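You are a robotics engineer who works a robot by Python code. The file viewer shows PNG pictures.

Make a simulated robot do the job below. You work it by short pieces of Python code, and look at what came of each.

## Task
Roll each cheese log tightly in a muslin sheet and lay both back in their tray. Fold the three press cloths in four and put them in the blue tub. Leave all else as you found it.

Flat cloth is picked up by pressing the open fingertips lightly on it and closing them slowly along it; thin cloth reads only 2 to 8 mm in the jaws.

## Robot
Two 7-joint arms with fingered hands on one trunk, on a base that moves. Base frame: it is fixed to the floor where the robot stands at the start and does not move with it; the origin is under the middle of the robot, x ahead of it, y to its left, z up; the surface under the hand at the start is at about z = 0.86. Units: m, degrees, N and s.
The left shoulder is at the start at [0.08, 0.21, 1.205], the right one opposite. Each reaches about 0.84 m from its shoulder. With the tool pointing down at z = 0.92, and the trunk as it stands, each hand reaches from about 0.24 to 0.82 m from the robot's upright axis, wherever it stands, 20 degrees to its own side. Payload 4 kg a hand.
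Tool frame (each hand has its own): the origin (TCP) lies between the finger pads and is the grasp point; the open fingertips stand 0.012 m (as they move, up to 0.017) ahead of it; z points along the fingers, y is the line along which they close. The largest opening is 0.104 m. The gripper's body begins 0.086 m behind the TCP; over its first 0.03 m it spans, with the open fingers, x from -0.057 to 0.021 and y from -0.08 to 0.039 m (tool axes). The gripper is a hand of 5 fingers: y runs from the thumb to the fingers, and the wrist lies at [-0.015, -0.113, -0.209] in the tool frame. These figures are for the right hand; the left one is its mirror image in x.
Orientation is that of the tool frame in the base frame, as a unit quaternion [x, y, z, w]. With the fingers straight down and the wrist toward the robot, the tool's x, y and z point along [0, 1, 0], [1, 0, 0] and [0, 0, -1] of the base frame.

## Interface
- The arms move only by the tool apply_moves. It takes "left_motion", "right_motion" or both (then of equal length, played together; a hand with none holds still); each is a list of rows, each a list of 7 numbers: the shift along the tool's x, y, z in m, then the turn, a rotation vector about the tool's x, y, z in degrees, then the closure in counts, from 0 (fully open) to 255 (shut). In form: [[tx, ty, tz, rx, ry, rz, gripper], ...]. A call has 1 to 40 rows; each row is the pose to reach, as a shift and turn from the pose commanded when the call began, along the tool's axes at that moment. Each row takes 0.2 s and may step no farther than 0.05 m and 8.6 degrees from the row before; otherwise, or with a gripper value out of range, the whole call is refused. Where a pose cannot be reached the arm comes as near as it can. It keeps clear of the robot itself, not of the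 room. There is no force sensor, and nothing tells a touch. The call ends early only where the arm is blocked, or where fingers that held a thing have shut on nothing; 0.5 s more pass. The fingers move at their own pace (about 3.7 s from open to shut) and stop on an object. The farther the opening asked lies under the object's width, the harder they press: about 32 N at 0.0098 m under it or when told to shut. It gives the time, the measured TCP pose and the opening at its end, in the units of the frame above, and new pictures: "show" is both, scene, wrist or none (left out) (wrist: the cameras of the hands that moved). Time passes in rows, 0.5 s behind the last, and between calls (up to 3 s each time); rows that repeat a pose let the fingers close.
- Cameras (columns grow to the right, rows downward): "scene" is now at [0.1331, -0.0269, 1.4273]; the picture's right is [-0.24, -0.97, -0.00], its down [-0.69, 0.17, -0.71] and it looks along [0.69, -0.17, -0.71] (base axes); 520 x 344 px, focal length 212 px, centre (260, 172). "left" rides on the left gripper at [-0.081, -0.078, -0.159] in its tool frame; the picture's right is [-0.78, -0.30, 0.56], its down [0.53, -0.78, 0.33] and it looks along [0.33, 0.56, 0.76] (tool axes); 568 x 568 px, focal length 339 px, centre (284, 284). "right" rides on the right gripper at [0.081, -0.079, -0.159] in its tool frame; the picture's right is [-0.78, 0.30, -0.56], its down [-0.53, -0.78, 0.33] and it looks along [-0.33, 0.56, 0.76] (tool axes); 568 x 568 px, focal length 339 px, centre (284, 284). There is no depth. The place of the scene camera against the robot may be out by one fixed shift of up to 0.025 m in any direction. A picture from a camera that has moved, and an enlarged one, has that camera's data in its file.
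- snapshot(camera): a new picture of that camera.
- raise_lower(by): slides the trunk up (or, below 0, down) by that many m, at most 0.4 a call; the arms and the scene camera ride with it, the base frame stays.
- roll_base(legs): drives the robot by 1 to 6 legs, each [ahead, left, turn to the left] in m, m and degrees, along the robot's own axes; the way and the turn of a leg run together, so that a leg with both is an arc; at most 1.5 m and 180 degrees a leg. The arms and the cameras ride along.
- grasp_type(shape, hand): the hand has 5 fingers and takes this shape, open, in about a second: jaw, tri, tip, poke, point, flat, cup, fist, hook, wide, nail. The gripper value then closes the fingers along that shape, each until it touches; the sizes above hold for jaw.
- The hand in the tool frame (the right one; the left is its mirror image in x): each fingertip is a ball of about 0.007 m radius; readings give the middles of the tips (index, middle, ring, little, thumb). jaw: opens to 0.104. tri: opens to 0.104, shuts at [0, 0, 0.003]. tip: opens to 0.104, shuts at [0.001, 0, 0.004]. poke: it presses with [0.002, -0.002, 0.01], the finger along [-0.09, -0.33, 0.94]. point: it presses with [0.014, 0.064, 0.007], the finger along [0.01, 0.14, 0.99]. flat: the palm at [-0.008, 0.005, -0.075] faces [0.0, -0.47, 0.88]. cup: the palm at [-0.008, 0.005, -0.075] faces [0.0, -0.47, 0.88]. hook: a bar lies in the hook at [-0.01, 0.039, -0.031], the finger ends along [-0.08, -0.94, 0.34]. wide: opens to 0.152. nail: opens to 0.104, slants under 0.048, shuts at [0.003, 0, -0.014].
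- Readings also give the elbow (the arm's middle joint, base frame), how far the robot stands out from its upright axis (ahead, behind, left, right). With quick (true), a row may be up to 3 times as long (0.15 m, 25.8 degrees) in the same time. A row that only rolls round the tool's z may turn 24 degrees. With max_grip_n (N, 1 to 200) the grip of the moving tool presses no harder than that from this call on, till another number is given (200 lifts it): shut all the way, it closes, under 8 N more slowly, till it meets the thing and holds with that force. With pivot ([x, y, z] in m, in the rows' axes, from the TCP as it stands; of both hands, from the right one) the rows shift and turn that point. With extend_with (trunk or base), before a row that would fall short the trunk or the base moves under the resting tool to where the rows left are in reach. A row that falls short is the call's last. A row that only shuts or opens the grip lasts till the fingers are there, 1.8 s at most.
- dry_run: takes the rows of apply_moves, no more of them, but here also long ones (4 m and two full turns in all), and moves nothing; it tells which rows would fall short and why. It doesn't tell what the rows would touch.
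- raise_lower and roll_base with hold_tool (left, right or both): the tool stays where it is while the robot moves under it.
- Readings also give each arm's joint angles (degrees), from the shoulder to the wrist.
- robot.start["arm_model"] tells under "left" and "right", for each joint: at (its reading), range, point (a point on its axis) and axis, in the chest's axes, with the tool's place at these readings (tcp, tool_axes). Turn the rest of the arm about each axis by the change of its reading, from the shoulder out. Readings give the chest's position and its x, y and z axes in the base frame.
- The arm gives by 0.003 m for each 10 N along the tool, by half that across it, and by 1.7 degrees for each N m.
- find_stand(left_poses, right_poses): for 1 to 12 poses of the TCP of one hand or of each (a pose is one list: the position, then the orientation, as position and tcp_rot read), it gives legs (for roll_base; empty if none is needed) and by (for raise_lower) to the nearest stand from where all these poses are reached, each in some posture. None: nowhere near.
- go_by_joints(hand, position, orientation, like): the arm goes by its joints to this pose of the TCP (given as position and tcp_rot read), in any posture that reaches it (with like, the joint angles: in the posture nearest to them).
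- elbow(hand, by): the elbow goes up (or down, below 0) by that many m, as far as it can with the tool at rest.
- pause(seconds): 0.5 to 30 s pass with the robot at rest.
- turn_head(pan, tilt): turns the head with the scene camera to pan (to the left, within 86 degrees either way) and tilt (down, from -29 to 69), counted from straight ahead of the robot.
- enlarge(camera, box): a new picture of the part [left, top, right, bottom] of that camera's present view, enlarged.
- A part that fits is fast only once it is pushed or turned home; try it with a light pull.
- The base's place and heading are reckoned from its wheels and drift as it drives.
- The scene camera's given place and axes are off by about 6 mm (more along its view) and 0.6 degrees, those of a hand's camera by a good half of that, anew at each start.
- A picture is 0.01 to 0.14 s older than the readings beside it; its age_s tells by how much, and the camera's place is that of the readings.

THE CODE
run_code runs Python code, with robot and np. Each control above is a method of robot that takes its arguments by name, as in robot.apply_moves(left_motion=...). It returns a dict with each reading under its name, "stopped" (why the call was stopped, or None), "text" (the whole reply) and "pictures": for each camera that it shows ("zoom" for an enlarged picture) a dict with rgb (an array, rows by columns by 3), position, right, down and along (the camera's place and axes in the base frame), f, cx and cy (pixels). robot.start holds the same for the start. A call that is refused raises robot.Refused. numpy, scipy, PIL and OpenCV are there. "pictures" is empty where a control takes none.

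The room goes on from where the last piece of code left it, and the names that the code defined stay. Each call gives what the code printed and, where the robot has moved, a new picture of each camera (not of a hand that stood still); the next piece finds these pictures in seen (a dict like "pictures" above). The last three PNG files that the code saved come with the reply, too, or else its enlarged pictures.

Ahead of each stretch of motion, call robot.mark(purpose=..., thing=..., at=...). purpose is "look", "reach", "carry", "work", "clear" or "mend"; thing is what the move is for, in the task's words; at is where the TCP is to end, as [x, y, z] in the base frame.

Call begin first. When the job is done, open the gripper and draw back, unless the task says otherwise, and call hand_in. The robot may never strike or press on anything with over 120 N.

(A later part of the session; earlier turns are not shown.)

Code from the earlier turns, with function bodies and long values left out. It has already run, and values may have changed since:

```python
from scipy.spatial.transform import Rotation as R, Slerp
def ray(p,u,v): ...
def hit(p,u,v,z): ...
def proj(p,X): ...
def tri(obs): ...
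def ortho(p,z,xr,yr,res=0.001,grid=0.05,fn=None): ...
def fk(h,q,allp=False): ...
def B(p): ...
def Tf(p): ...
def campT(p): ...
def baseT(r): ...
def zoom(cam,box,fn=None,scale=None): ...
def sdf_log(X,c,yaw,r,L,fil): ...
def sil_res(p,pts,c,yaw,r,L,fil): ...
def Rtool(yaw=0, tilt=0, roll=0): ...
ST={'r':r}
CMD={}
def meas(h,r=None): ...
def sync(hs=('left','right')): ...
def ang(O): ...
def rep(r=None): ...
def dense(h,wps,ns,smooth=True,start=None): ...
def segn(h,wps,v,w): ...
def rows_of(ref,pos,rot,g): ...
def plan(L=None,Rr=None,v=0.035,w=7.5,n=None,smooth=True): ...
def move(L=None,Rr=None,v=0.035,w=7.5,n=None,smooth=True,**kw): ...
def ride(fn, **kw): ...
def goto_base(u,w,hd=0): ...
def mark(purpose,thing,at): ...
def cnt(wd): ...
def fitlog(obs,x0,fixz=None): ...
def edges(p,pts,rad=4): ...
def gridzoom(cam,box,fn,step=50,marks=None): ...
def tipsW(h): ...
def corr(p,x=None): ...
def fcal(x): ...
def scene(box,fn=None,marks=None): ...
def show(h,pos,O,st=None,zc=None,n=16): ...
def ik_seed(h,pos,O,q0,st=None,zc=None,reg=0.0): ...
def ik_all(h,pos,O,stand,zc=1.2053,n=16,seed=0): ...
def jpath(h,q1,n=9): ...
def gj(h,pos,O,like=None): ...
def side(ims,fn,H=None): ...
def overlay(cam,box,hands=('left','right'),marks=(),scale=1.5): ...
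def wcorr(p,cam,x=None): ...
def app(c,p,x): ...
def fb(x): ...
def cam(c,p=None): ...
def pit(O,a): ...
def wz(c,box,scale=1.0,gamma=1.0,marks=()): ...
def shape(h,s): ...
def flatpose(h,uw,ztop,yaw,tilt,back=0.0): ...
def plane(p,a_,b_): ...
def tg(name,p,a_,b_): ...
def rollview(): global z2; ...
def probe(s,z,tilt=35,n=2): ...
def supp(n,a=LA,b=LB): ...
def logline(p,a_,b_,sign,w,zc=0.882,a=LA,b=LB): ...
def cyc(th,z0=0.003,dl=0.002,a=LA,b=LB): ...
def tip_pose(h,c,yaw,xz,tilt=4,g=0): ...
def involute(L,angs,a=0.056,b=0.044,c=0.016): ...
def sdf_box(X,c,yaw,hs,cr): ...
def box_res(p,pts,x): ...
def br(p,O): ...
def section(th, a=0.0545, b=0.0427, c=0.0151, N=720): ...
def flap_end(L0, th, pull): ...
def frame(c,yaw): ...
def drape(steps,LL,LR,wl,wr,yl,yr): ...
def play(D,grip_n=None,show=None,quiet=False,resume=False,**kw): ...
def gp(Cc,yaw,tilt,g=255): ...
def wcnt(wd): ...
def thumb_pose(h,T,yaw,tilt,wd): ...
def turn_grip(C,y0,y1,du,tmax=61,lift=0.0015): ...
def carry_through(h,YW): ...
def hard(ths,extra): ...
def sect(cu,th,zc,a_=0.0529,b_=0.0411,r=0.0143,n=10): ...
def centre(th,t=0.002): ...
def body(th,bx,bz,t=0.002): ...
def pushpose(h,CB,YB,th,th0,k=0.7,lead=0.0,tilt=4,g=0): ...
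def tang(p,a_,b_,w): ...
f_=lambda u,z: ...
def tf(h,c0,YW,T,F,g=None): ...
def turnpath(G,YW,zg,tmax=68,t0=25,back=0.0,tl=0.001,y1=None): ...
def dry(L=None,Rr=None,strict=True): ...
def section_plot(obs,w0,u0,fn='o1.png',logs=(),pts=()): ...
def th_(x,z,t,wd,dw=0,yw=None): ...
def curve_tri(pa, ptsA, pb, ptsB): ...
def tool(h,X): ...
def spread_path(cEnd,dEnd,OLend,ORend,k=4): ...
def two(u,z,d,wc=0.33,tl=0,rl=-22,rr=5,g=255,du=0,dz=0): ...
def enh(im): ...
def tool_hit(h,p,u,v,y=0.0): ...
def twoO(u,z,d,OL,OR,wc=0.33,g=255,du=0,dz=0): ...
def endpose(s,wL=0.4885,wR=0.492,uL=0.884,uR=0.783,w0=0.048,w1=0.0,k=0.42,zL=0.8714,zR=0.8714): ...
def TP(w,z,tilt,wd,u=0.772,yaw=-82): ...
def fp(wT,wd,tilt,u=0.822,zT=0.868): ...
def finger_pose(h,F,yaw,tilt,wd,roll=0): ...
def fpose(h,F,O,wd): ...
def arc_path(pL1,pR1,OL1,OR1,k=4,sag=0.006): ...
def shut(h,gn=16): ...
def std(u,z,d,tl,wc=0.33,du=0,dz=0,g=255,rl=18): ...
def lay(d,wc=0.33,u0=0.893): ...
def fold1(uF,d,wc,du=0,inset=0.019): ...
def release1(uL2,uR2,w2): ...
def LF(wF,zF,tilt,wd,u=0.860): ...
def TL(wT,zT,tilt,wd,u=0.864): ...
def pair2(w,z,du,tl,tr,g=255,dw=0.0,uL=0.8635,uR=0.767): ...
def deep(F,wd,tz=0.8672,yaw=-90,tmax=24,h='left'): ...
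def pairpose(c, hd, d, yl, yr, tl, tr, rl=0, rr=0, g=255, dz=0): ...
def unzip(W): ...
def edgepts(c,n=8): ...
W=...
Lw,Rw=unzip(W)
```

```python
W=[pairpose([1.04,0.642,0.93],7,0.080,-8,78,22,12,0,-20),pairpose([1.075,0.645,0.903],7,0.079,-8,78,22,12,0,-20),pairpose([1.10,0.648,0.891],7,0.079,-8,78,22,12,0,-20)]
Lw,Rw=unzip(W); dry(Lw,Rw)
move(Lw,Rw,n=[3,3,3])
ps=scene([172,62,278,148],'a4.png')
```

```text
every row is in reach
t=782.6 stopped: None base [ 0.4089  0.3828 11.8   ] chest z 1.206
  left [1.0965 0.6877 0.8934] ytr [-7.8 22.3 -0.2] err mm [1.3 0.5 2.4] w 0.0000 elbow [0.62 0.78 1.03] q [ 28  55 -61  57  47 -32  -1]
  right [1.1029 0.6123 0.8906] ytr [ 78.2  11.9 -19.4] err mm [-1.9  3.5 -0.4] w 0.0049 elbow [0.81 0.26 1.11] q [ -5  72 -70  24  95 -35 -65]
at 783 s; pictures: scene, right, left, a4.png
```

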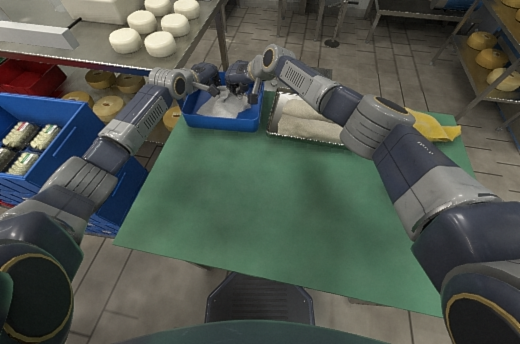

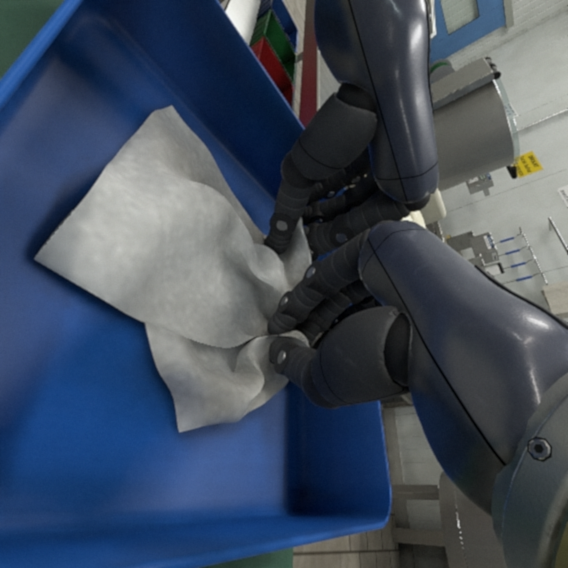

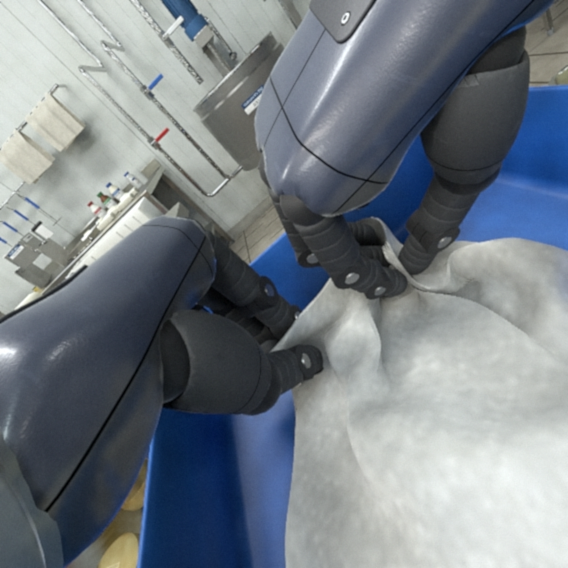

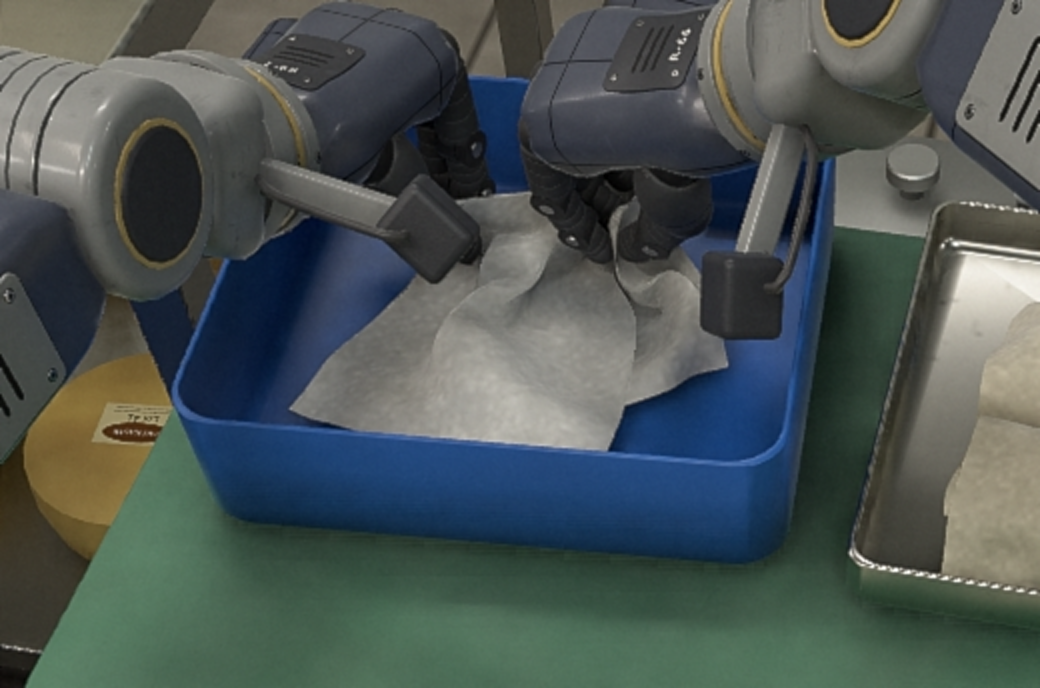

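```python
W=[pairpose([1.075,0.645,0.95],3,0.080,-10,78,21,11,0,-19),
   pairpose([1.055,0.635,1.02],-20,0.088,-27,78,20,10,3,-15),
   pairpose([1.045,0.60,1.06],-52,0.098,-52,78,20,8,8,-11),
   pairpose([1.05,0.545,1.068],-83,0.103,-74,78,20,8,12,-8)]
Lw,Rw=unzip(W); dry(Lw,Rw,strict=False)
for c in ([1.055,0.51,1.045],[1.05,0.56,1.0],[1.04,0.688,0.891]):
    a,b=pairpose(c,-85,0.103,-74,78,20,8,12,-8); show('left',a[0],a[1],n=6); show('right',b[0],b[1],n=6)
```

```text
every row is in reach
left [1.1063 0.5145 1.045 ] 0
right [1.0037 0.5055 1.045 ] 6
    [ 21.  78. -66.  70.  82. -64. -28.] [0.81 0.13 1.14]
    [ 20.  76. -63.  70.  79. -66. -28.] [0.81 0.13 1.13]
    [  9.  64. -35.  70.  58. -81. -34.] [0.79 0.2  1.06]
    [ -5.  59. -10.  70.  39. -91. -43.] [0.77 0.26 1.04]
left [1.1013 0.5645 1.    ] 0
right [0.9987 0.5555 1.    ] 6
    [ 14.  75. -68.  65.  77. -58. -27.] [0.81 0.17 1.12]
    [ 10.  67. -54.  65.  66. -66. -29.] [0.8  0.19 1.08]
    [  1.  60. -32.  65.  50. -75. -36.] [0.78 0.23 1.04]
    [ -8.  57. -14.  65.  38. -81. -42.] [0.75 0.27 1.03]
left [1.0913 0.6925 0.891 ] 0
right [0.9887 0.6835 0.891 ] 6
    [-12.  72. -75.  34.  83. -40. -33.] [0.8  0.29 1.11]
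    [-13.  69. -65.  34.  74. -43. -34.] [0.79 0.29 1.09]
    [-15.  66. -51.  34.  63. -46. -36.] [0.78 0.3  1.07]
    [-19.  63. -33.  34.  49. -50. -40.] [0.76 0.32 1.05]
at 783 s; pictures: scene
```

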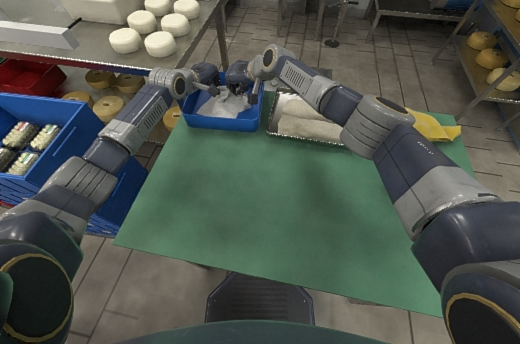

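```python
def shoulder(h,st,zc=1.206):
    s=1 if h=='left' else -1
    return np.r_[np.array(st[:2]),zc]+R.from_euler('z',st[2],degrees=True).apply([0.0774+0.006,s*0.2083,0])
def wrist(h,p,O): return np.array(p)+O@[0.015 if h=='left' else -0.015,-0.113,-0.209]
def wd_(h,P,st,zc=1.206): return np.linalg.norm(wrist(h,P[0],P[1])-shoulder(h,st,zc))
st=(0.409,0.39,11.8)
print([round(wd_(h,CMD[h],st),3) for h in CMD], wd_('left',Lw[-1],st))
for st in [(0.409,0.39,11.8),(0.43,0.42,3),(0.44,0.43,0)]:
  for (yl,tl,rl,yr,tr,rr) in [(-74,20,12,78,8,-8),(-70,20,20,76,8,-14),(-62,22,18,76,8,-14)]:
    out=[]
    for c in ([1.055,0.51,1.045],[1.05,0.56,1.0],[1.04,0.688,0.891]):
        a,b=pairpose(c,-85,0.103,yl,yr,tl,tr,rl,rr); out.append((round(wd_('left',a,st),3),round(wd_('right',b,st),3)))
    print(st,(yl,tl,rl),out)
```

```text
[np.float64(0.509), np.float64(0.577)] 0.59651526723381
(0.409, 0.39, 11.8) (-74, 20, 12) [(np.float64(0.596), np.float64(0.462)), (np.float64(0.601), np.float64(0.477)), (np.float64(0.647), np.float64(0.553))]
(0.409, 0.39, 11.8) (-70, 20, 20) [(np.float64(0.563), np.float64(0.442)), (np.float64(0.568), np.float64(0.459)), (np.float64(0.615), np.float64(0.54))]
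(0.409, 0.39, 11.8) (-62, 22, 18) [(np.float64(0.546), np.float64(0.442)), (np.float64(0.551), np.float64(0.459)), (np.float64(0.599), np.float64(0.54))]
(0.43, 0.42, 3) (-74, 20, 12) [(np.float64(0.54), np.float64(0.466)), (np.float64(0.544), np.float64(0.479)), (np.float64(0.591), np.float64(0.552))]
(0.43, 0.42, 3) (-70, 20, 20) [(np.float64(0.507), np.float64(0.445)), (np.float64(0.511), np.float64(0.461)), (np.float64(0.559), np.float64(0.538))]
(0.43, 0.42, 3) (-62, 22, 18) [(np.float64(0.49), np.float64(0.445)), (np.float64(0.494), np.float64(0.461)), (np.float64(0.543), np.float64(0.538))]
(0.44, 0.43, 0) (-74, 20, 12) [(np.float64(0.518), np.float64(0.465)), (np.float64(0.522), np.float64(0.478)), (np.float64(0.57), np.float64(0.549))]
(0.44, 0.43, 0) (-70, 20, 20) [(np.float64(0.486), np.float64(0.444)), (np.float64(0.489), np.float64(0.459)), (np.float64(0.538), np.float64(0.536))]
(0.44, 0.43, 0) (-62, 22, 18) [(np.float64(0.469), np.float64(0.444)), (np.float64(0.472), np.float64(0.459)), (np.float64(0.523), np.float64(0.536))]
at 783 s; pictures: none, as the robot has not moved
```

```python
mark('mend','white press cloth: untwist and lay it again in the tub',[1.09,0.69,0.89])
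W=[pairpose([1.075,0.645,0.95],3,0.080,-10,78,21,11,0,-19),
   pairpose([1.05,0.635,1.025],-18,0.087,-25,80,20,10,5,-17),
   pairpose([1.03,0.615,1.065],-47,0.097,-45,82,20,8,12,-15),
   pairpose([1.02,0.59,1.075],-75,0.103,-62,85,20,8,19,-14)]
Lw,Rw=unzip(W); dry(Lw,Rw)
move(Lw,Rw,n=[3,4,4,4])
def stand(u,w,hd):
    # step by the chest's reading, then take over the hands' poses as read
    r0=ST['r']; c0=Tf(r0['chest position']); b0=baseT(r0); h0=b0[2]
    dth=np.radians(hd-h0); c0=c0-R.from_euler('z',h0,degrees=True).apply([0,0,0])
    d=R.from_euler('z',-(h0+np.degrees(dth)/2),degrees=True).apply([u-c0[0],w-c0[1],0])/np.sinc(dth/2/np.pi)
    err={h:meas(h)[0]-CMD[h][0] for h in CMD}
    r=robot.roll_base(legs=[[float(d[0]),float(d[1]),float(np.degrees(dth))]]); ST['r']=r
    sync(); print('chest',np.round(Tf(r['chest position']),4),'stopped',r['stopped'],'err before',{h:np.round(e*1000,1) for h,e in err.items()}); rep()
print(Tf(ST['r']['chest position']))
stand(0.432,0.425,3)
```

```text
every row is in reach
t=786.0 stopped: None base [ 0.4089  0.3828 11.8   ] chest z 1.206
  left [1.0703 0.602  1.0746] ytr [-62.4  19.8  18.8] err mm [ 0.5 -1.3 -0.4] w 0.0000 elbow [0.67 0.78 1.12] q [ 22  76 -50  51  94 -66 -69]
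  right [0.971  0.5766 1.0742] ytr [ 84.7   8.  -14.2] err mm [ 0.7 -0.1 -0.8] w 0.0051 elbow [0.83 0.16 1.21] q [ 16  91 -79  72  90 -54 -24]
[0.4138 0.3885 1.2058]
chest [0.4324 0.4244 1.2058] stopped None err before {'left': array([ 0.5, -1.3, -0.4]), 'right': array([ 0.7, -0.1, -0.8])}
t=787.7 stopped: None base [0.4264 0.425  3.4   ] chest z 1.206
  left [1.1135 0.535  1.075 ] ytr [-71.   20.   19.2] err mm [0. 0. 0.] w 0.0000 elbow [0.75 0.78 1.12] q [ 23  76 -50  52  94 -66 -69]
  right [1.011  0.5252 1.0742] ytr [ 76.    7.8 -14.1] err mm [0. 0. 0.] w 0.0051 elbow [0.81 0.13 1.21] q [ 16  91 -79  72  90 -54 -23]
at 788 s; pictures: scene, right, left
```

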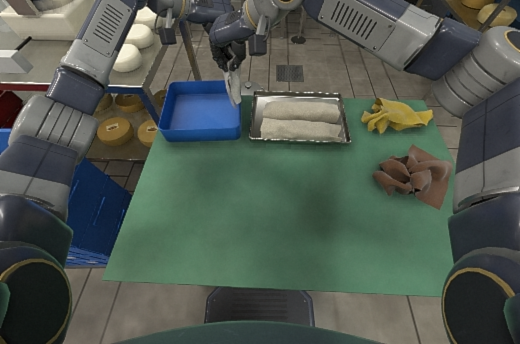

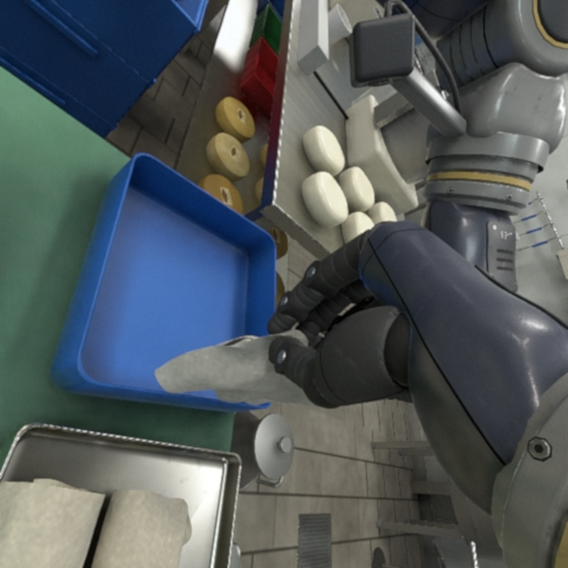

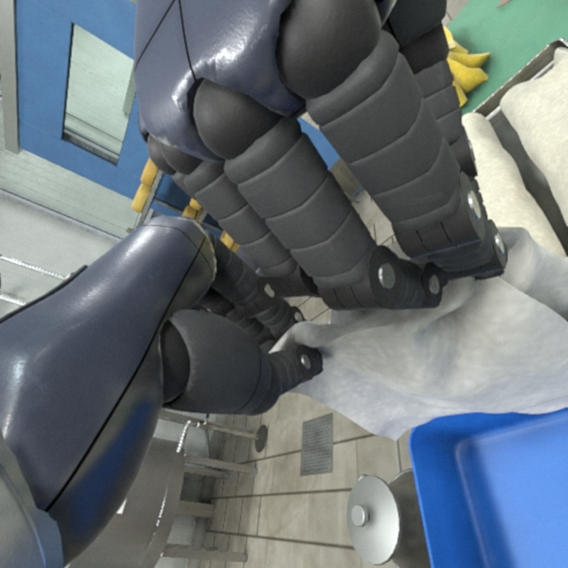

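```python
pr=wz('right',[40,130,350,440],2.0,0.9)
ps=scene([150,30,270,150])
side([pr['rgb'],ps['rgb']],'a5.png',800)
p0=cam('right')
print('near',[np.round(hit(p0,x,y,0.92)[:2],4) for x,y in [(80,355),(128,170)]],'right',[np.round(hit(p0,x,y,0.92)[:2],4) for x,y in [(100,385),(250,408)]],'left',[np.round(hit(p0,x,y,0.92)[:2],4) for x,y in [(150,155),(265,230)]],'far',[np.round(hit(p0,x,y,0.92)[:2],4) for x,y in [(276,250),(275,310)]])
```

```text
near [array([0.958 , 0.5312]), array([0.9365, 0.7133])] right [array([0.9791, 0.5143]), array([1.1378, 0.529 ])] left [array([0.9497, 0.7495]), array([1.1275, 0.7704])] far [array([1.1538, 0.7512]), array([1.163 , 0.6579])]
at 788 s; pictures: none, as the robot has not moved
```

View /workdir/runs/start0/a5.png

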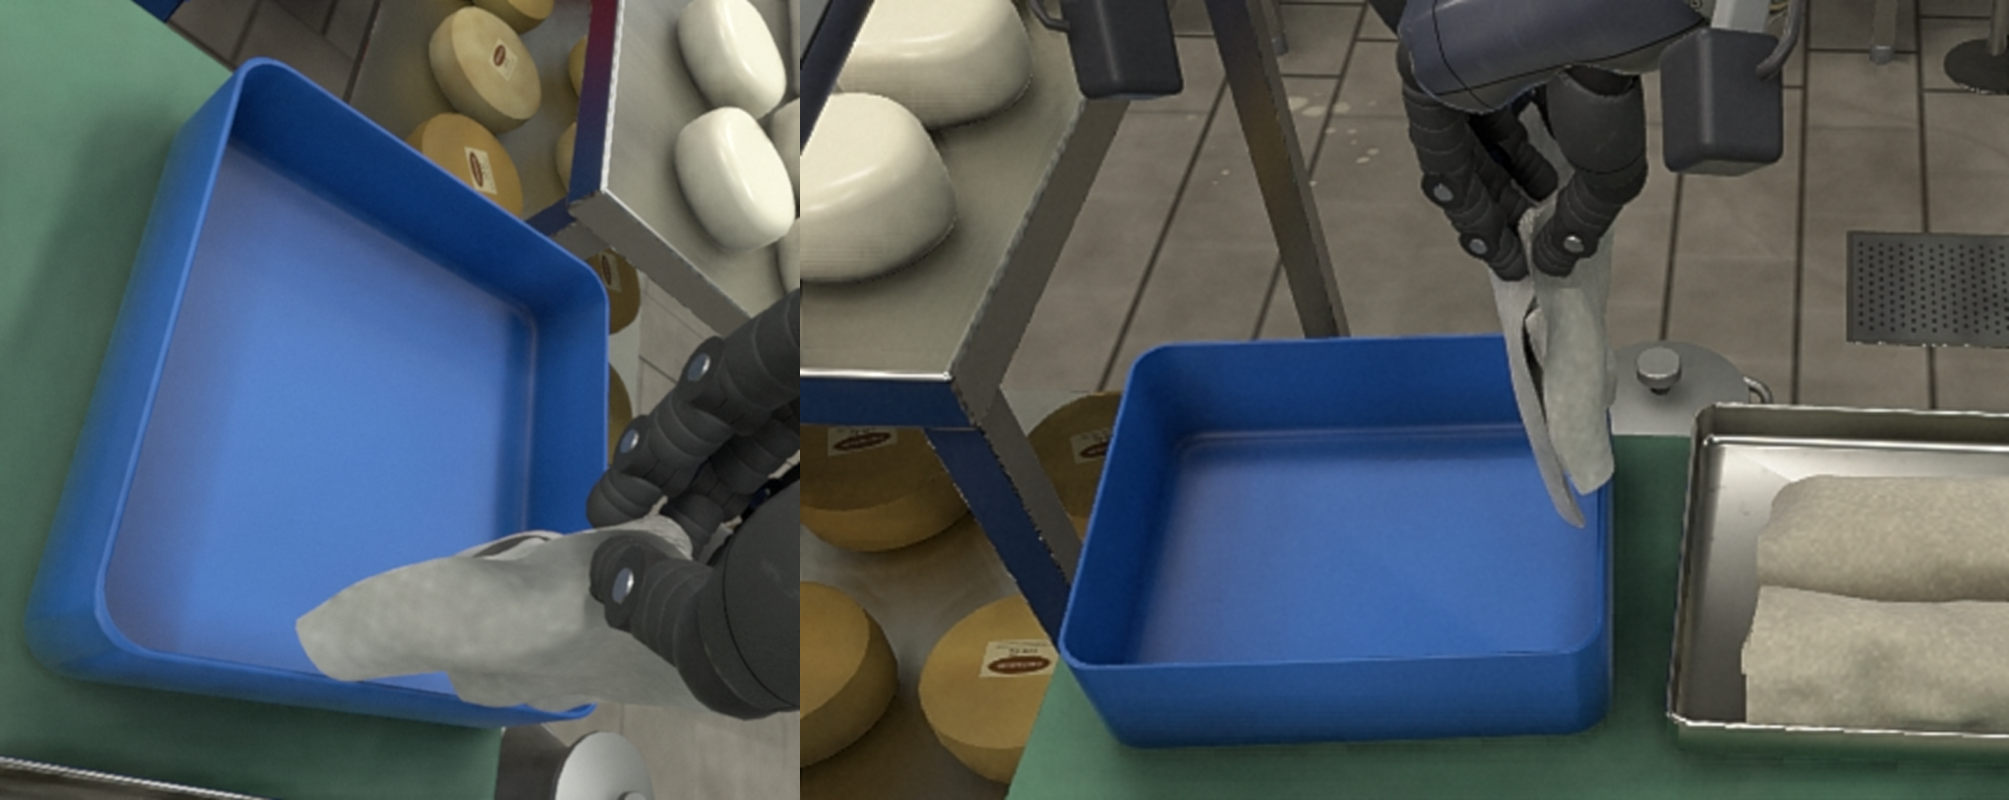

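```python
mark('carry','white press cloth into the blue tub',[1.10,0.69,0.89])
def tubp(u,w,z,d=0.103,g=255): return pairpose([u,w,z],-85,d,-70,77,20,7,20,-8,g=g)
W=[tubp(1.058,0.502,1.058),tubp(1.058,0.508,1.035),tubp(1.056,0.555,1.005),tubp(1.054,0.605,0.96),tubp(1.052,0.652,0.917),tubp(1.050,0.688,0.893)]
Lw,Rw=unzip(W); dry(Lw,Rw)
move(Lw,Rw,n=[2,2,4,4,4,3])
ps=scene([150,60,260,150],'a6.png')
```

```text
every row is in reach
t=793.2 stopped: None base [0.4264 0.425  3.4   ] chest z 1.205
  left [1.1016 0.6918 0.8936] ytr [-70.2  19.9  19.7] err mm [ 0.3 -0.7  0.6] w 0.0000 elbow [0.7  0.79 1.05] q [  31   62  -45   32   98  -71 -106]
  right [0.9988 0.683  0.8938] ytr [77.1  7.3 -7.9] err mm [ 0.1 -0.5  0.8] w 0.0051 elbow [0.8  0.29 1.12] q [-16  74 -81  36  89 -40 -33]
at 793 s; pictures: scene, right, left, a6.png
```

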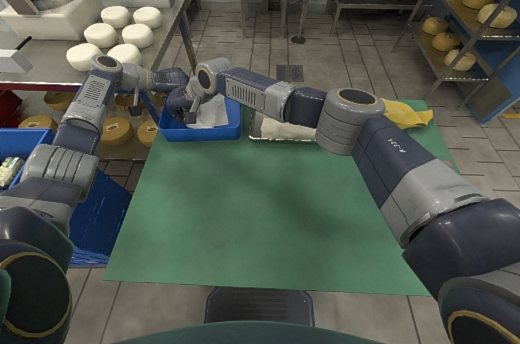

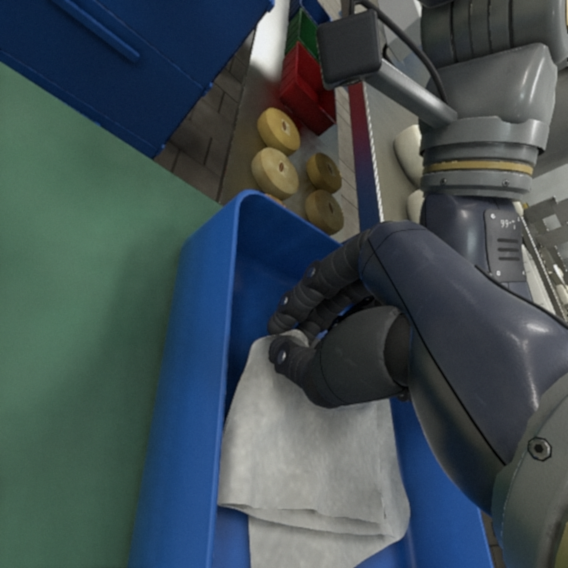

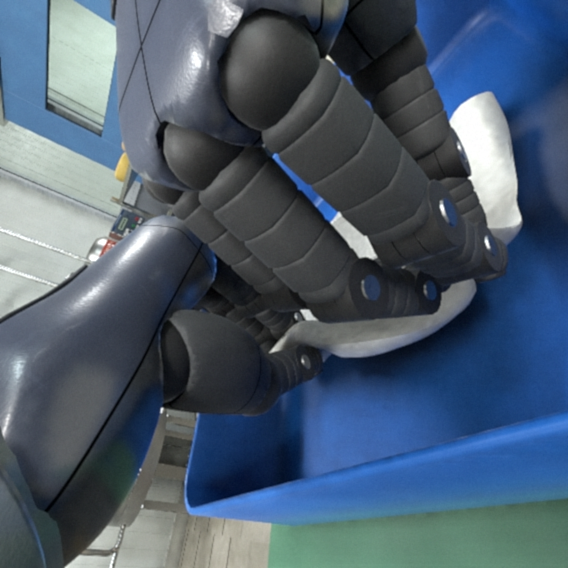

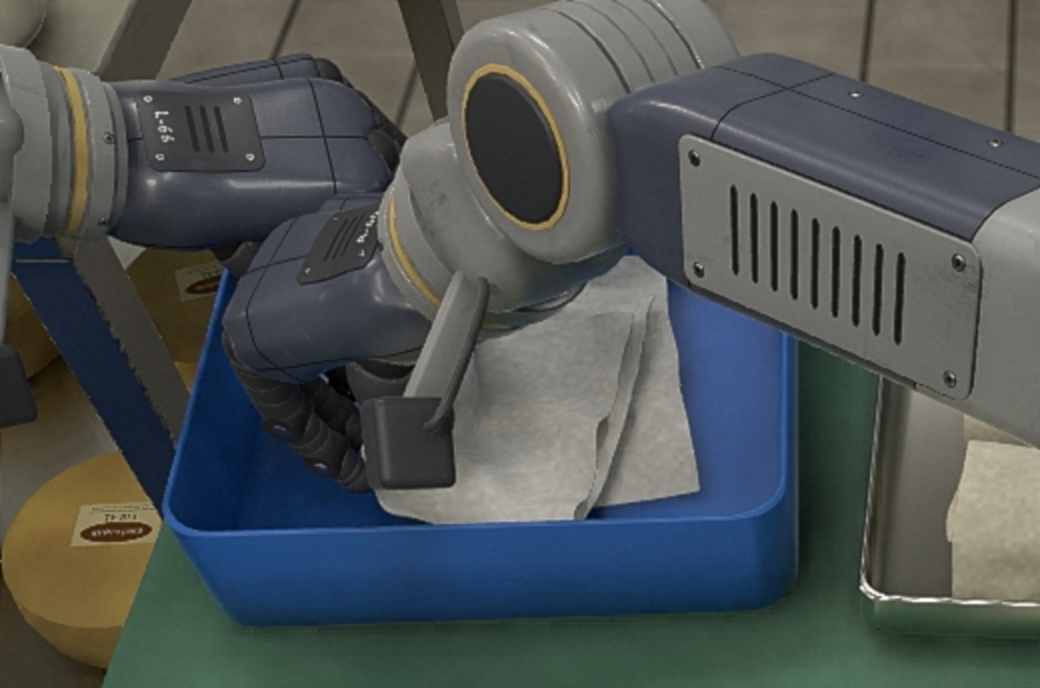

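```python
mark('clear','white press cloth',[1.09,0.70,0.97])
g1=wcnt(0.02)
W=[tubp(1.050,0.691,0.890,g=g1),tubp(1.050,0.700,0.905,g=g1),tubp(1.049,0.708,0.935,g=g1),tubp(1.04,0.70,0.975,d=0.115,g=wcnt(0.03))]
Lw,Rw=unzip(W); dry(Lw,Rw)
move(Lw,Rw,n=[5,3,3,3])
ps=scene([150,60,260,150],'a7.png')
```

```text
every row is in reach
t=796.9 stopped: None base [0.4264 0.425  3.4   ] chest z 1.206
  left [1.097  0.7044 0.9757] ytr [-70.2  19.7  19.9] err mm [-0.3 -0.6  0.7] w 0.0308 elbow [0.7  0.82 1.08] q [ 35  68 -47  40  98 -75 -95]
  right [0.9823 0.6938 0.9759] ytr [77.1  7.3 -7.9] err mm [-0.4 -1.2  0.9] w 0.0291 elbow [0.81 0.29 1.17] q [-14  83 -82  44  87 -46 -22]
at 797 s; pictures: scene, right, left, a7.png
```

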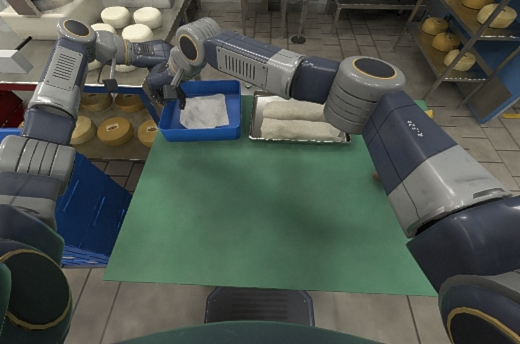

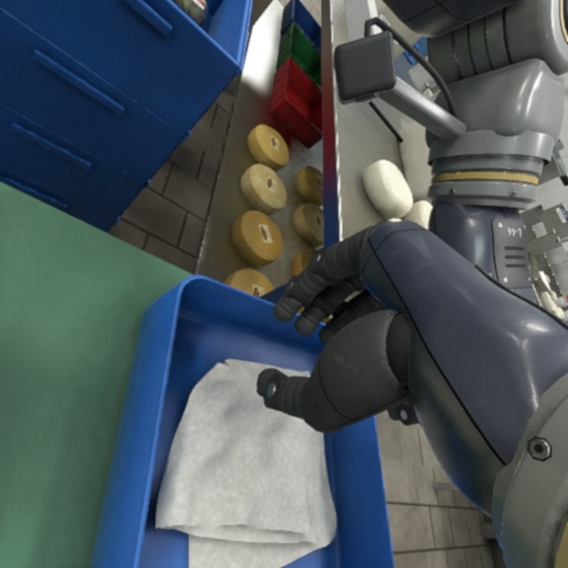

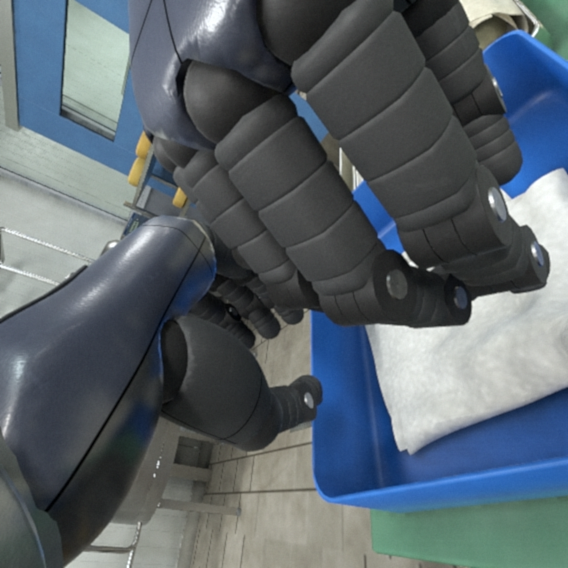

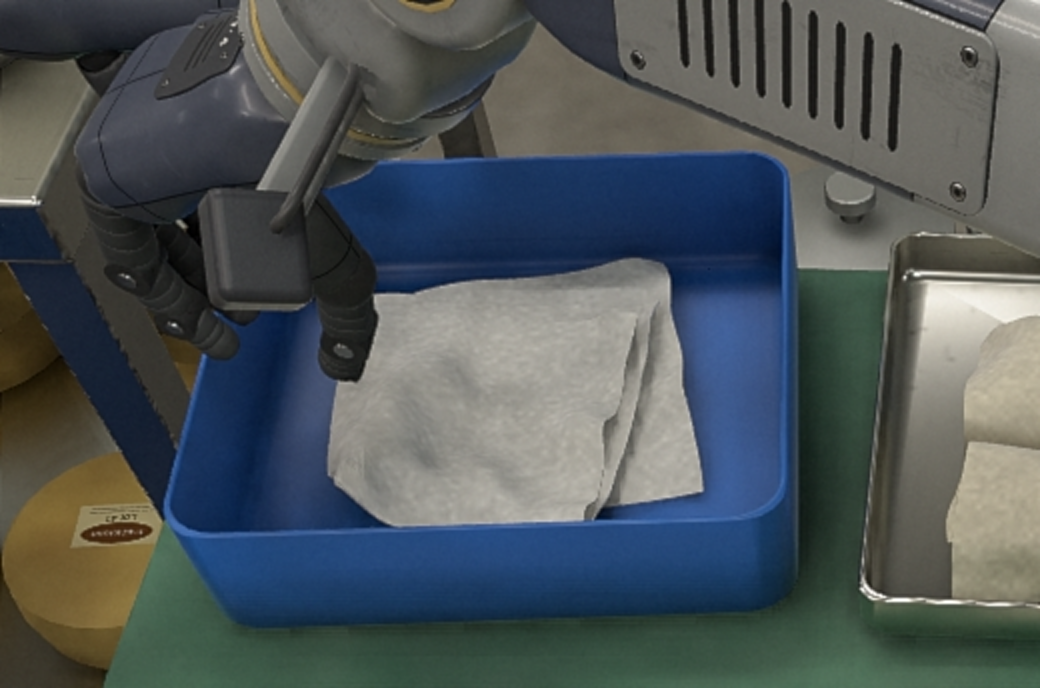

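```python
p0=cam('right')
for nm,(x,y),z in [('bot near',(703,492),0.866),('bot far',(665,263),0.872),('top far',(637,314),0.873),('2nd far',(657,303),0.872),('nose near',(331,478),0.868),('nose far',(378,294),0.868)]: print(nm,np.round(hit(ps,x,y,z),3))
for nm,(x,y),z in [('top near',(156,527),0.875),('top far',(305,528),0.873),('2nd far',(310,542),0.872),('bot far',(335,535),0.872),('nose near',(219,364),0.868),('bot edge',(190,560),0.866)]: print(nm,np.round(hit(p0,x,y,z),3))
pr=wz('right',[130,340,358,568],1.5,1.0); side([pr['rgb']],'a8.png')
```

```text
bot near [1.018 0.557 0.866]
bot far [1.152 0.591 0.872]
top far [1.117 0.598 0.873]
2nd far [1.125 0.591 0.872]
nose near [1.015 0.717 0.868]
nose far [1.129 0.722 0.868]
top near [0.98  0.602 0.875]
top far [1.115 0.603 0.873]
2nd far [1.122 0.593 0.872]
bot far [1.155 0.598 0.872]
nose near [1.008 0.714 0.868]
bot edge [1.013 0.584 0.866]
at 797 s; pictures: a8.png
```

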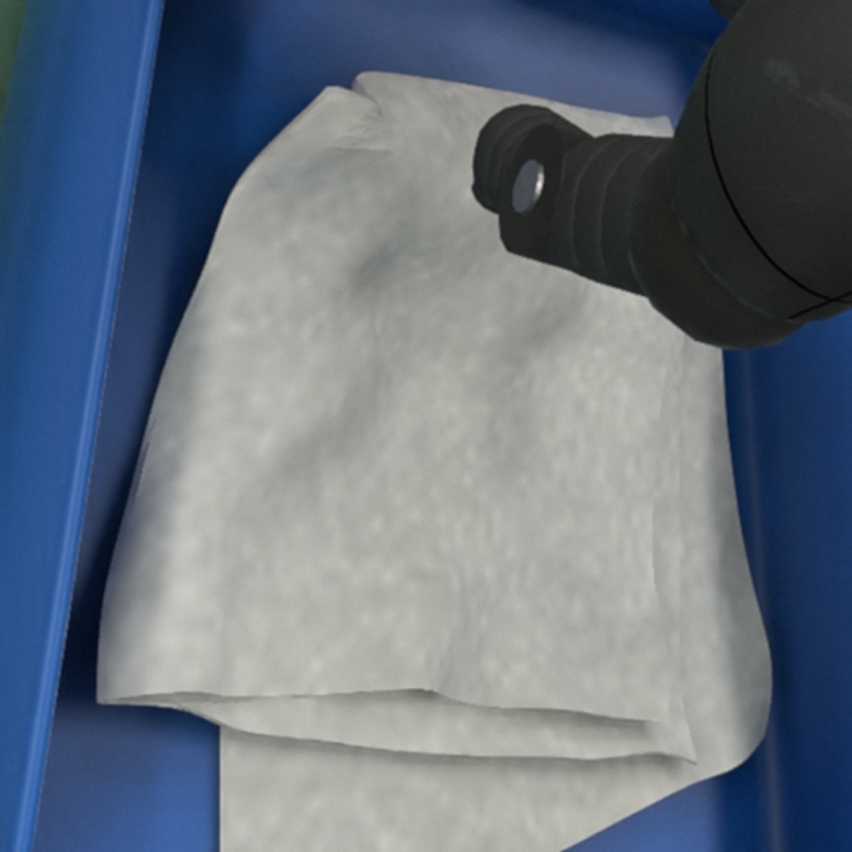

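```python
mark('mend','white press cloth: square the top flap',[0.996,0.617,0.876])
Rw=[(np.array([0.992,0.64,0.945]),Rtool(84,4,-3),wcnt(0.028)),(np.array([0.9955,0.618,0.905]),Rtool(87,2,0),wcnt(0.028))]
dry(None,Rw)
move(Rr=Rw,n=[3,3])
pr=wz('right',[170,220,400,450],1.5,1.0); side([pr['rgb']],'a9.png')
print([np.round(t,4) for t in tipsW('right')])
```

```text
every row is in reach
t=798.5 stopped: None base [0.4264 0.425  3.4   ] chest z 1.206
  left [1.0973 0.7048 0.9751] ytr [-70.1  19.9  19.8] err mm [ 0.  -0.2  0.1] w 0.0308 elbow [0.7  0.82 1.08] q [ 35  68 -47  40  98 -75 -96]
  right [0.9953 0.6179 0.9052] ytr [86.9  1.8 -0.2] err mm [-0.2 -0.1  0.2] w 0.0282 elbow [0.8  0.27 1.13] q [-10  76 -76  34  99 -58 -50]
[array([0.9907, 0.6396, 0.9017]), array([1.0066, 0.6384, 0.902 ]), array([1.0251, 0.6384, 0.9063]), array([1.0381, 0.64  , 0.9179]), array([0.9939, 0.5957, 0.9001])]
at 798 s; pictures: scene, right, a9.png
```

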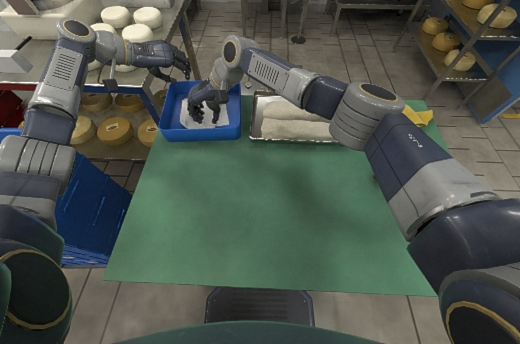

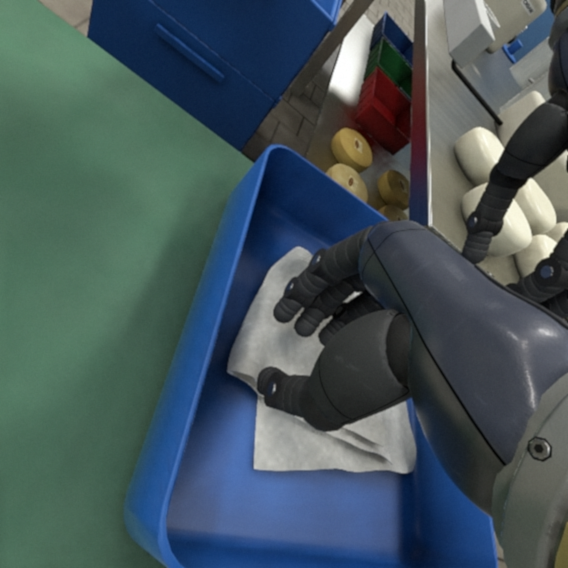

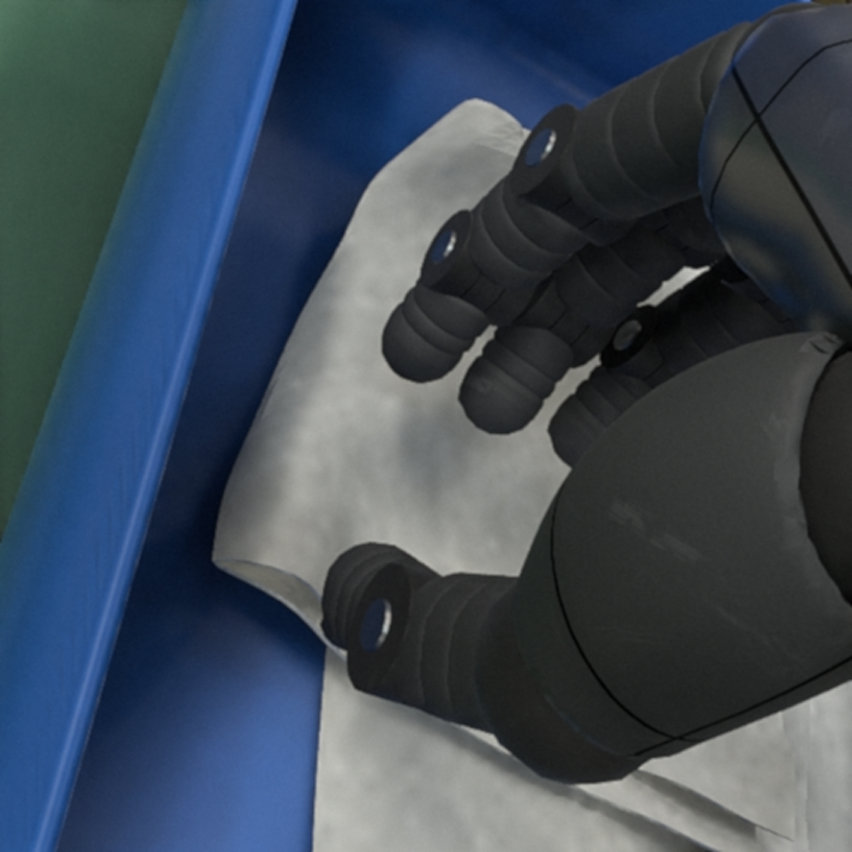

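```python
print(tri([(pr,214,560),(p0,156,527)]))
p1=cam('right')
print('bot near',tri([(p1,254,469),(ps,703,492)]), hit(p1,254,469,0.866))
print('top far',tri([(p1,378,447),(p0,305,528)]),'2nd',tri([(p1,392,461),(p0,316,544)]),'bot far',hit(p1,412,470,0.87),hit(p1,414,455,0.872))
```

```text
(array([0.9798, 0.6021, 0.875 ]), [array([ 0.9, -0. ]), array([-0.2,  0.1])])
bot near (array([1.0241, 0.5595, 0.8582]), [array([0.1, 2.2]), array([-2.7,  0.8])]) [1.0191 0.5597 0.866 ]
top far (array([1.1208, 0.6025, 0.8661]), [array([1.1, 0.3]), array([-0.9, -0.1])]) 2nd (array([1.1204, 0.593 , 0.8798]), [array([0.5, 0.1]), array([-0.4, -0.1])]) bot far [1.1548 0.5961 0.87  ] [1.1542 0.6069 0.872 ]
at 798 s; pictures: none, as the robot has not moved
```

```python
O=Rtool(87,2)
p0_=np.array([0.9945,0.617,0.8755])
move(Rr=[(p0_,O,wcnt(0.028))],n=[3],grip_n=8,quiet=True)
print([np.round(t,4) for t in tipsW('right')],meas('right')[0]-CMD['right'][0])
move(Rr=[(p0_+[0,0.001,0],O,wcnt(0.015)),(p0_+[0,0.001,0.0003],O,255)],n=[3,3],quiet=True)
shut('right',12)
Rw=[(np.array([1.0,0.61,0.90]),Rtool(86,2,-3),255),(np.array([1.018,0.59,0.905]),Rtool(86,2,-7),255),(np.array([1.034,0.574,0.887]),Rtool(86,2,-9),255)]
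dry(None,Rw)
move(Rr=Rw,n=[3,3,3])
ps=scene([160,70,250,145],'b1.png')
```

```text
[array([0.9893, 0.6388, 0.8733]), array([1.0052, 0.6375, 0.8736]), array([1.0237, 0.6376, 0.878 ]), array([1.0367, 0.6392, 0.8896]), array([0.9925, 0.5949, 0.8717])] [-0.0006  0.0001  0.0013]
width 0.0061 [[0.0049, 0.0098, 0.0043], [-0.0106, 0.0092, 0.0042], [-0.028, 0.0044, 0.0007], [-0.0434, 0.0064, -0.0118], [0.0014, -0.005, 0.0006]]
every row is in reach
t=804.9 stopped: None base [0.4264 0.425  3.4   ] chest z 1.206
  left [1.0972 0.7044 0.9754] ytr [-70.2  19.8  19.8] err mm [-0.1 -0.6  0.4] w 0.0308 elbow [0.7  0.82 1.08] q [ 35  68 -47  40  98 -75 -96]
  right [1.0338 0.5735 0.8876] ytr [86.1  2.2 -9.1] err mm [-0.2 -0.5  0.6] w 0.0061 elbow [0.8  0.23 1.12] q [ -3  73 -78  40  95 -51 -54]
at 805 s; pictures: scene, right, b1.png
```

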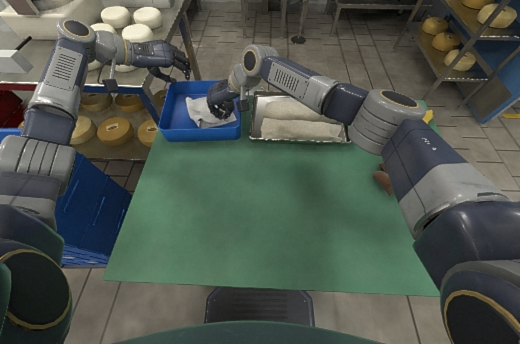

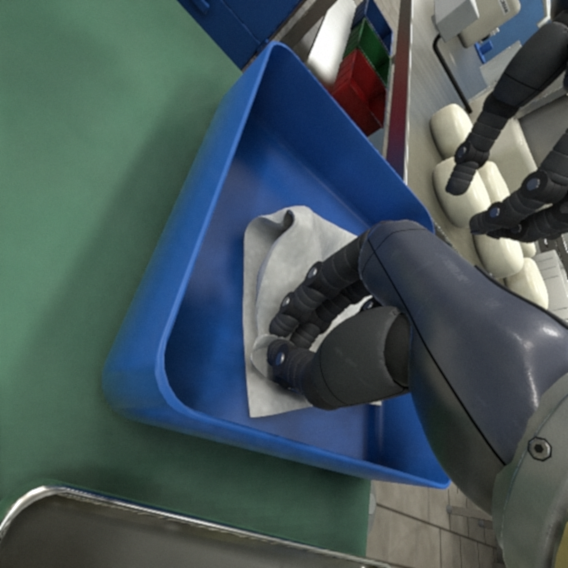

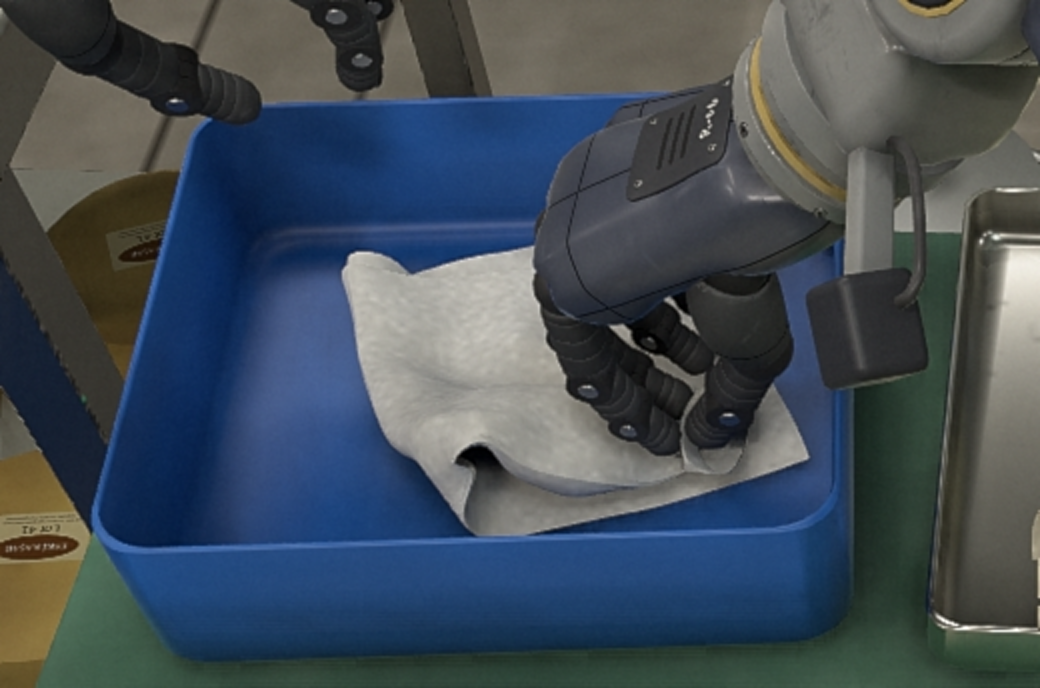

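```python
pR,OR=CMD['right']; g1=wcnt(0.018)
Rw=[(pR+[-0.001,0.004,-0.002],OR,g1),(pR+[-0.002,0.003,0.02],Rtool(86,0,-9),g1),(np.array([1.02,0.572,0.955]),Rtool(84,0,-9),wcnt(0.026))]
dry(None,Rw)
move(Rr=Rw,n=[5,3,3])
ps=scene([160,70,250,145],'b2.png')
```

```text
every row is in reach
t=808.1 stopped: None base [0.4264 0.425  3.4   ] chest z 1.206
  left [1.097  0.7044 0.9753] ytr [-70.2  19.8  19.8] err mm [-0.3 -0.6  0.3] w 0.0308 elbow [0.7  0.82 1.08] q [ 35  68 -47  40  98 -75 -96]
  right [1.0198 0.5703 0.956 ] ytr [84.2 -0.  -9.3] err mm [-0.2 -1.7  1. ] w 0.0236 elbow [0.81 0.21 1.16] q [  1  81 -80  50  92 -56 -40]
at 808 s; pictures: scene, right, b2.png
```

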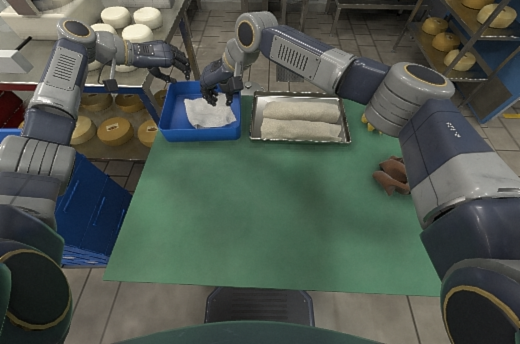

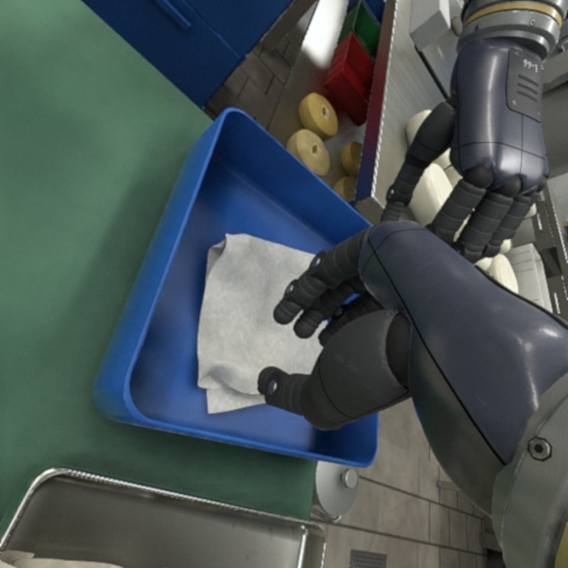

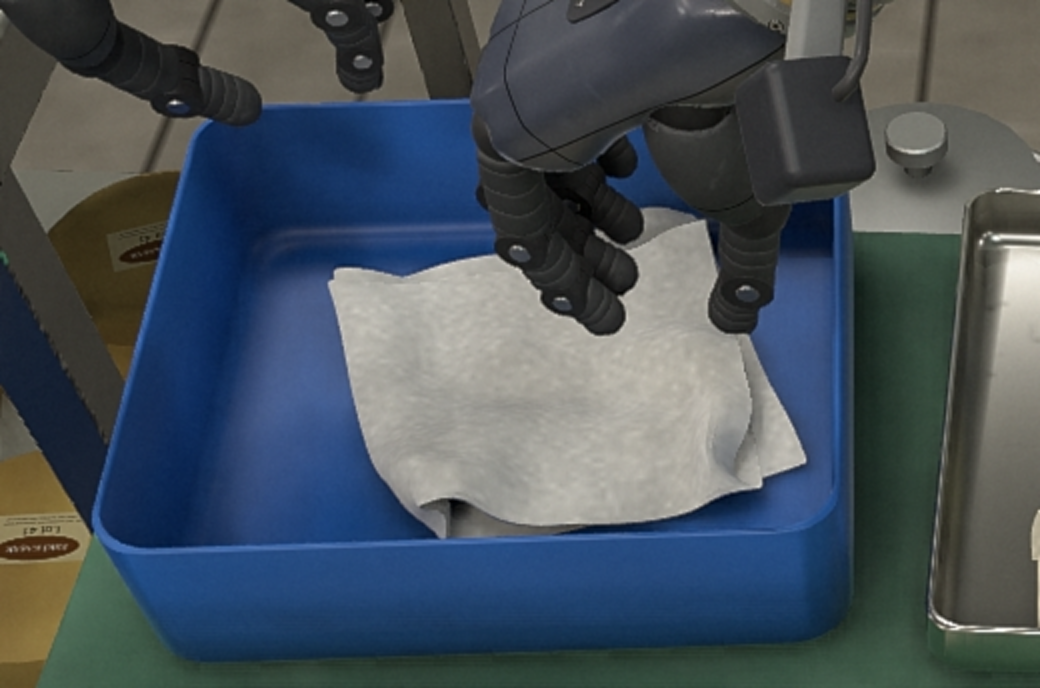

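```python
def cur_stand():
    c=Tf(ST['r']['chest position']); return (c[0],c[1],baseT(ST['r'])[2])
def from_stand(P,st):
    # pose P wanted when the chest is at st -> the same pose relative to the robot as it stands now
    c=cur_stand(); Rz=R.from_euler('z',c[2]-st[2],degrees=True).as_matrix()
    return (Rz@(np.array(P[0])-np.r_[st[:2],0])+np.r_[c[:2],0],Rz@P[1],P[2])
S2=(0.318,0.14,-3)
mark('reach','brown press cloth: two corners',[0.90,0.11,1.02])
PL=from_stand((np.array([0.90,0.14,1.02]),Rtool(-62,4,18),wcnt(0.036)),S2); PR=from_stand((np.array([0.70,-0.10,1.0]),Rtool(20,6,0),wcnt(0.036)),S2)
print(PL[0],PR[0])
Lw=[(np.array([1.08,0.66,1.015]),Rtool(-66,14,19),wcnt(0.034)),PL]; Rw=[(np.array([0.97,0.48,1.005]),Rtool(66,2,-6),wcnt(0.03)),PR]
dry(Lw,Rw)
move(Lw,Rw,n=[4,7],quiet=True)
stand(*S2)
ps=scene([230,75,380,200],'b3.png')
```

```text
[1.0102 0.4899 1.02  ] [0.8382 0.2291 1.    ]
every row is in reach
chest [0.3192 0.1377 1.2047] stopped None err before {'left': array([-0.9, -0.6,  0.1]), 'right': array([-0.9, -1.4, -0.6])}
t=814.6 stopped: None base [ 0.3186  0.1393 -3.4   ] chest z 1.205
  left [0.9015 0.1405 1.0202] ytr [-62.    3.9  18.1] err mm [0. 0. 0.] w 0.0360 elbow [0.66 0.47 1.1 ] q [ 27  72 -67  88  59 -68 -12]
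  right [ 0.7023 -0.1013  0.9997] ytr [20.   6.1  0.2] err mm [0. 0. 0.] w 0.0347 elbow [ 0.37 -0.37  1.17] q [ 86  83 -89 131  68 -55  26]
at 815 s; pictures: scene, right, left, b3.png
```

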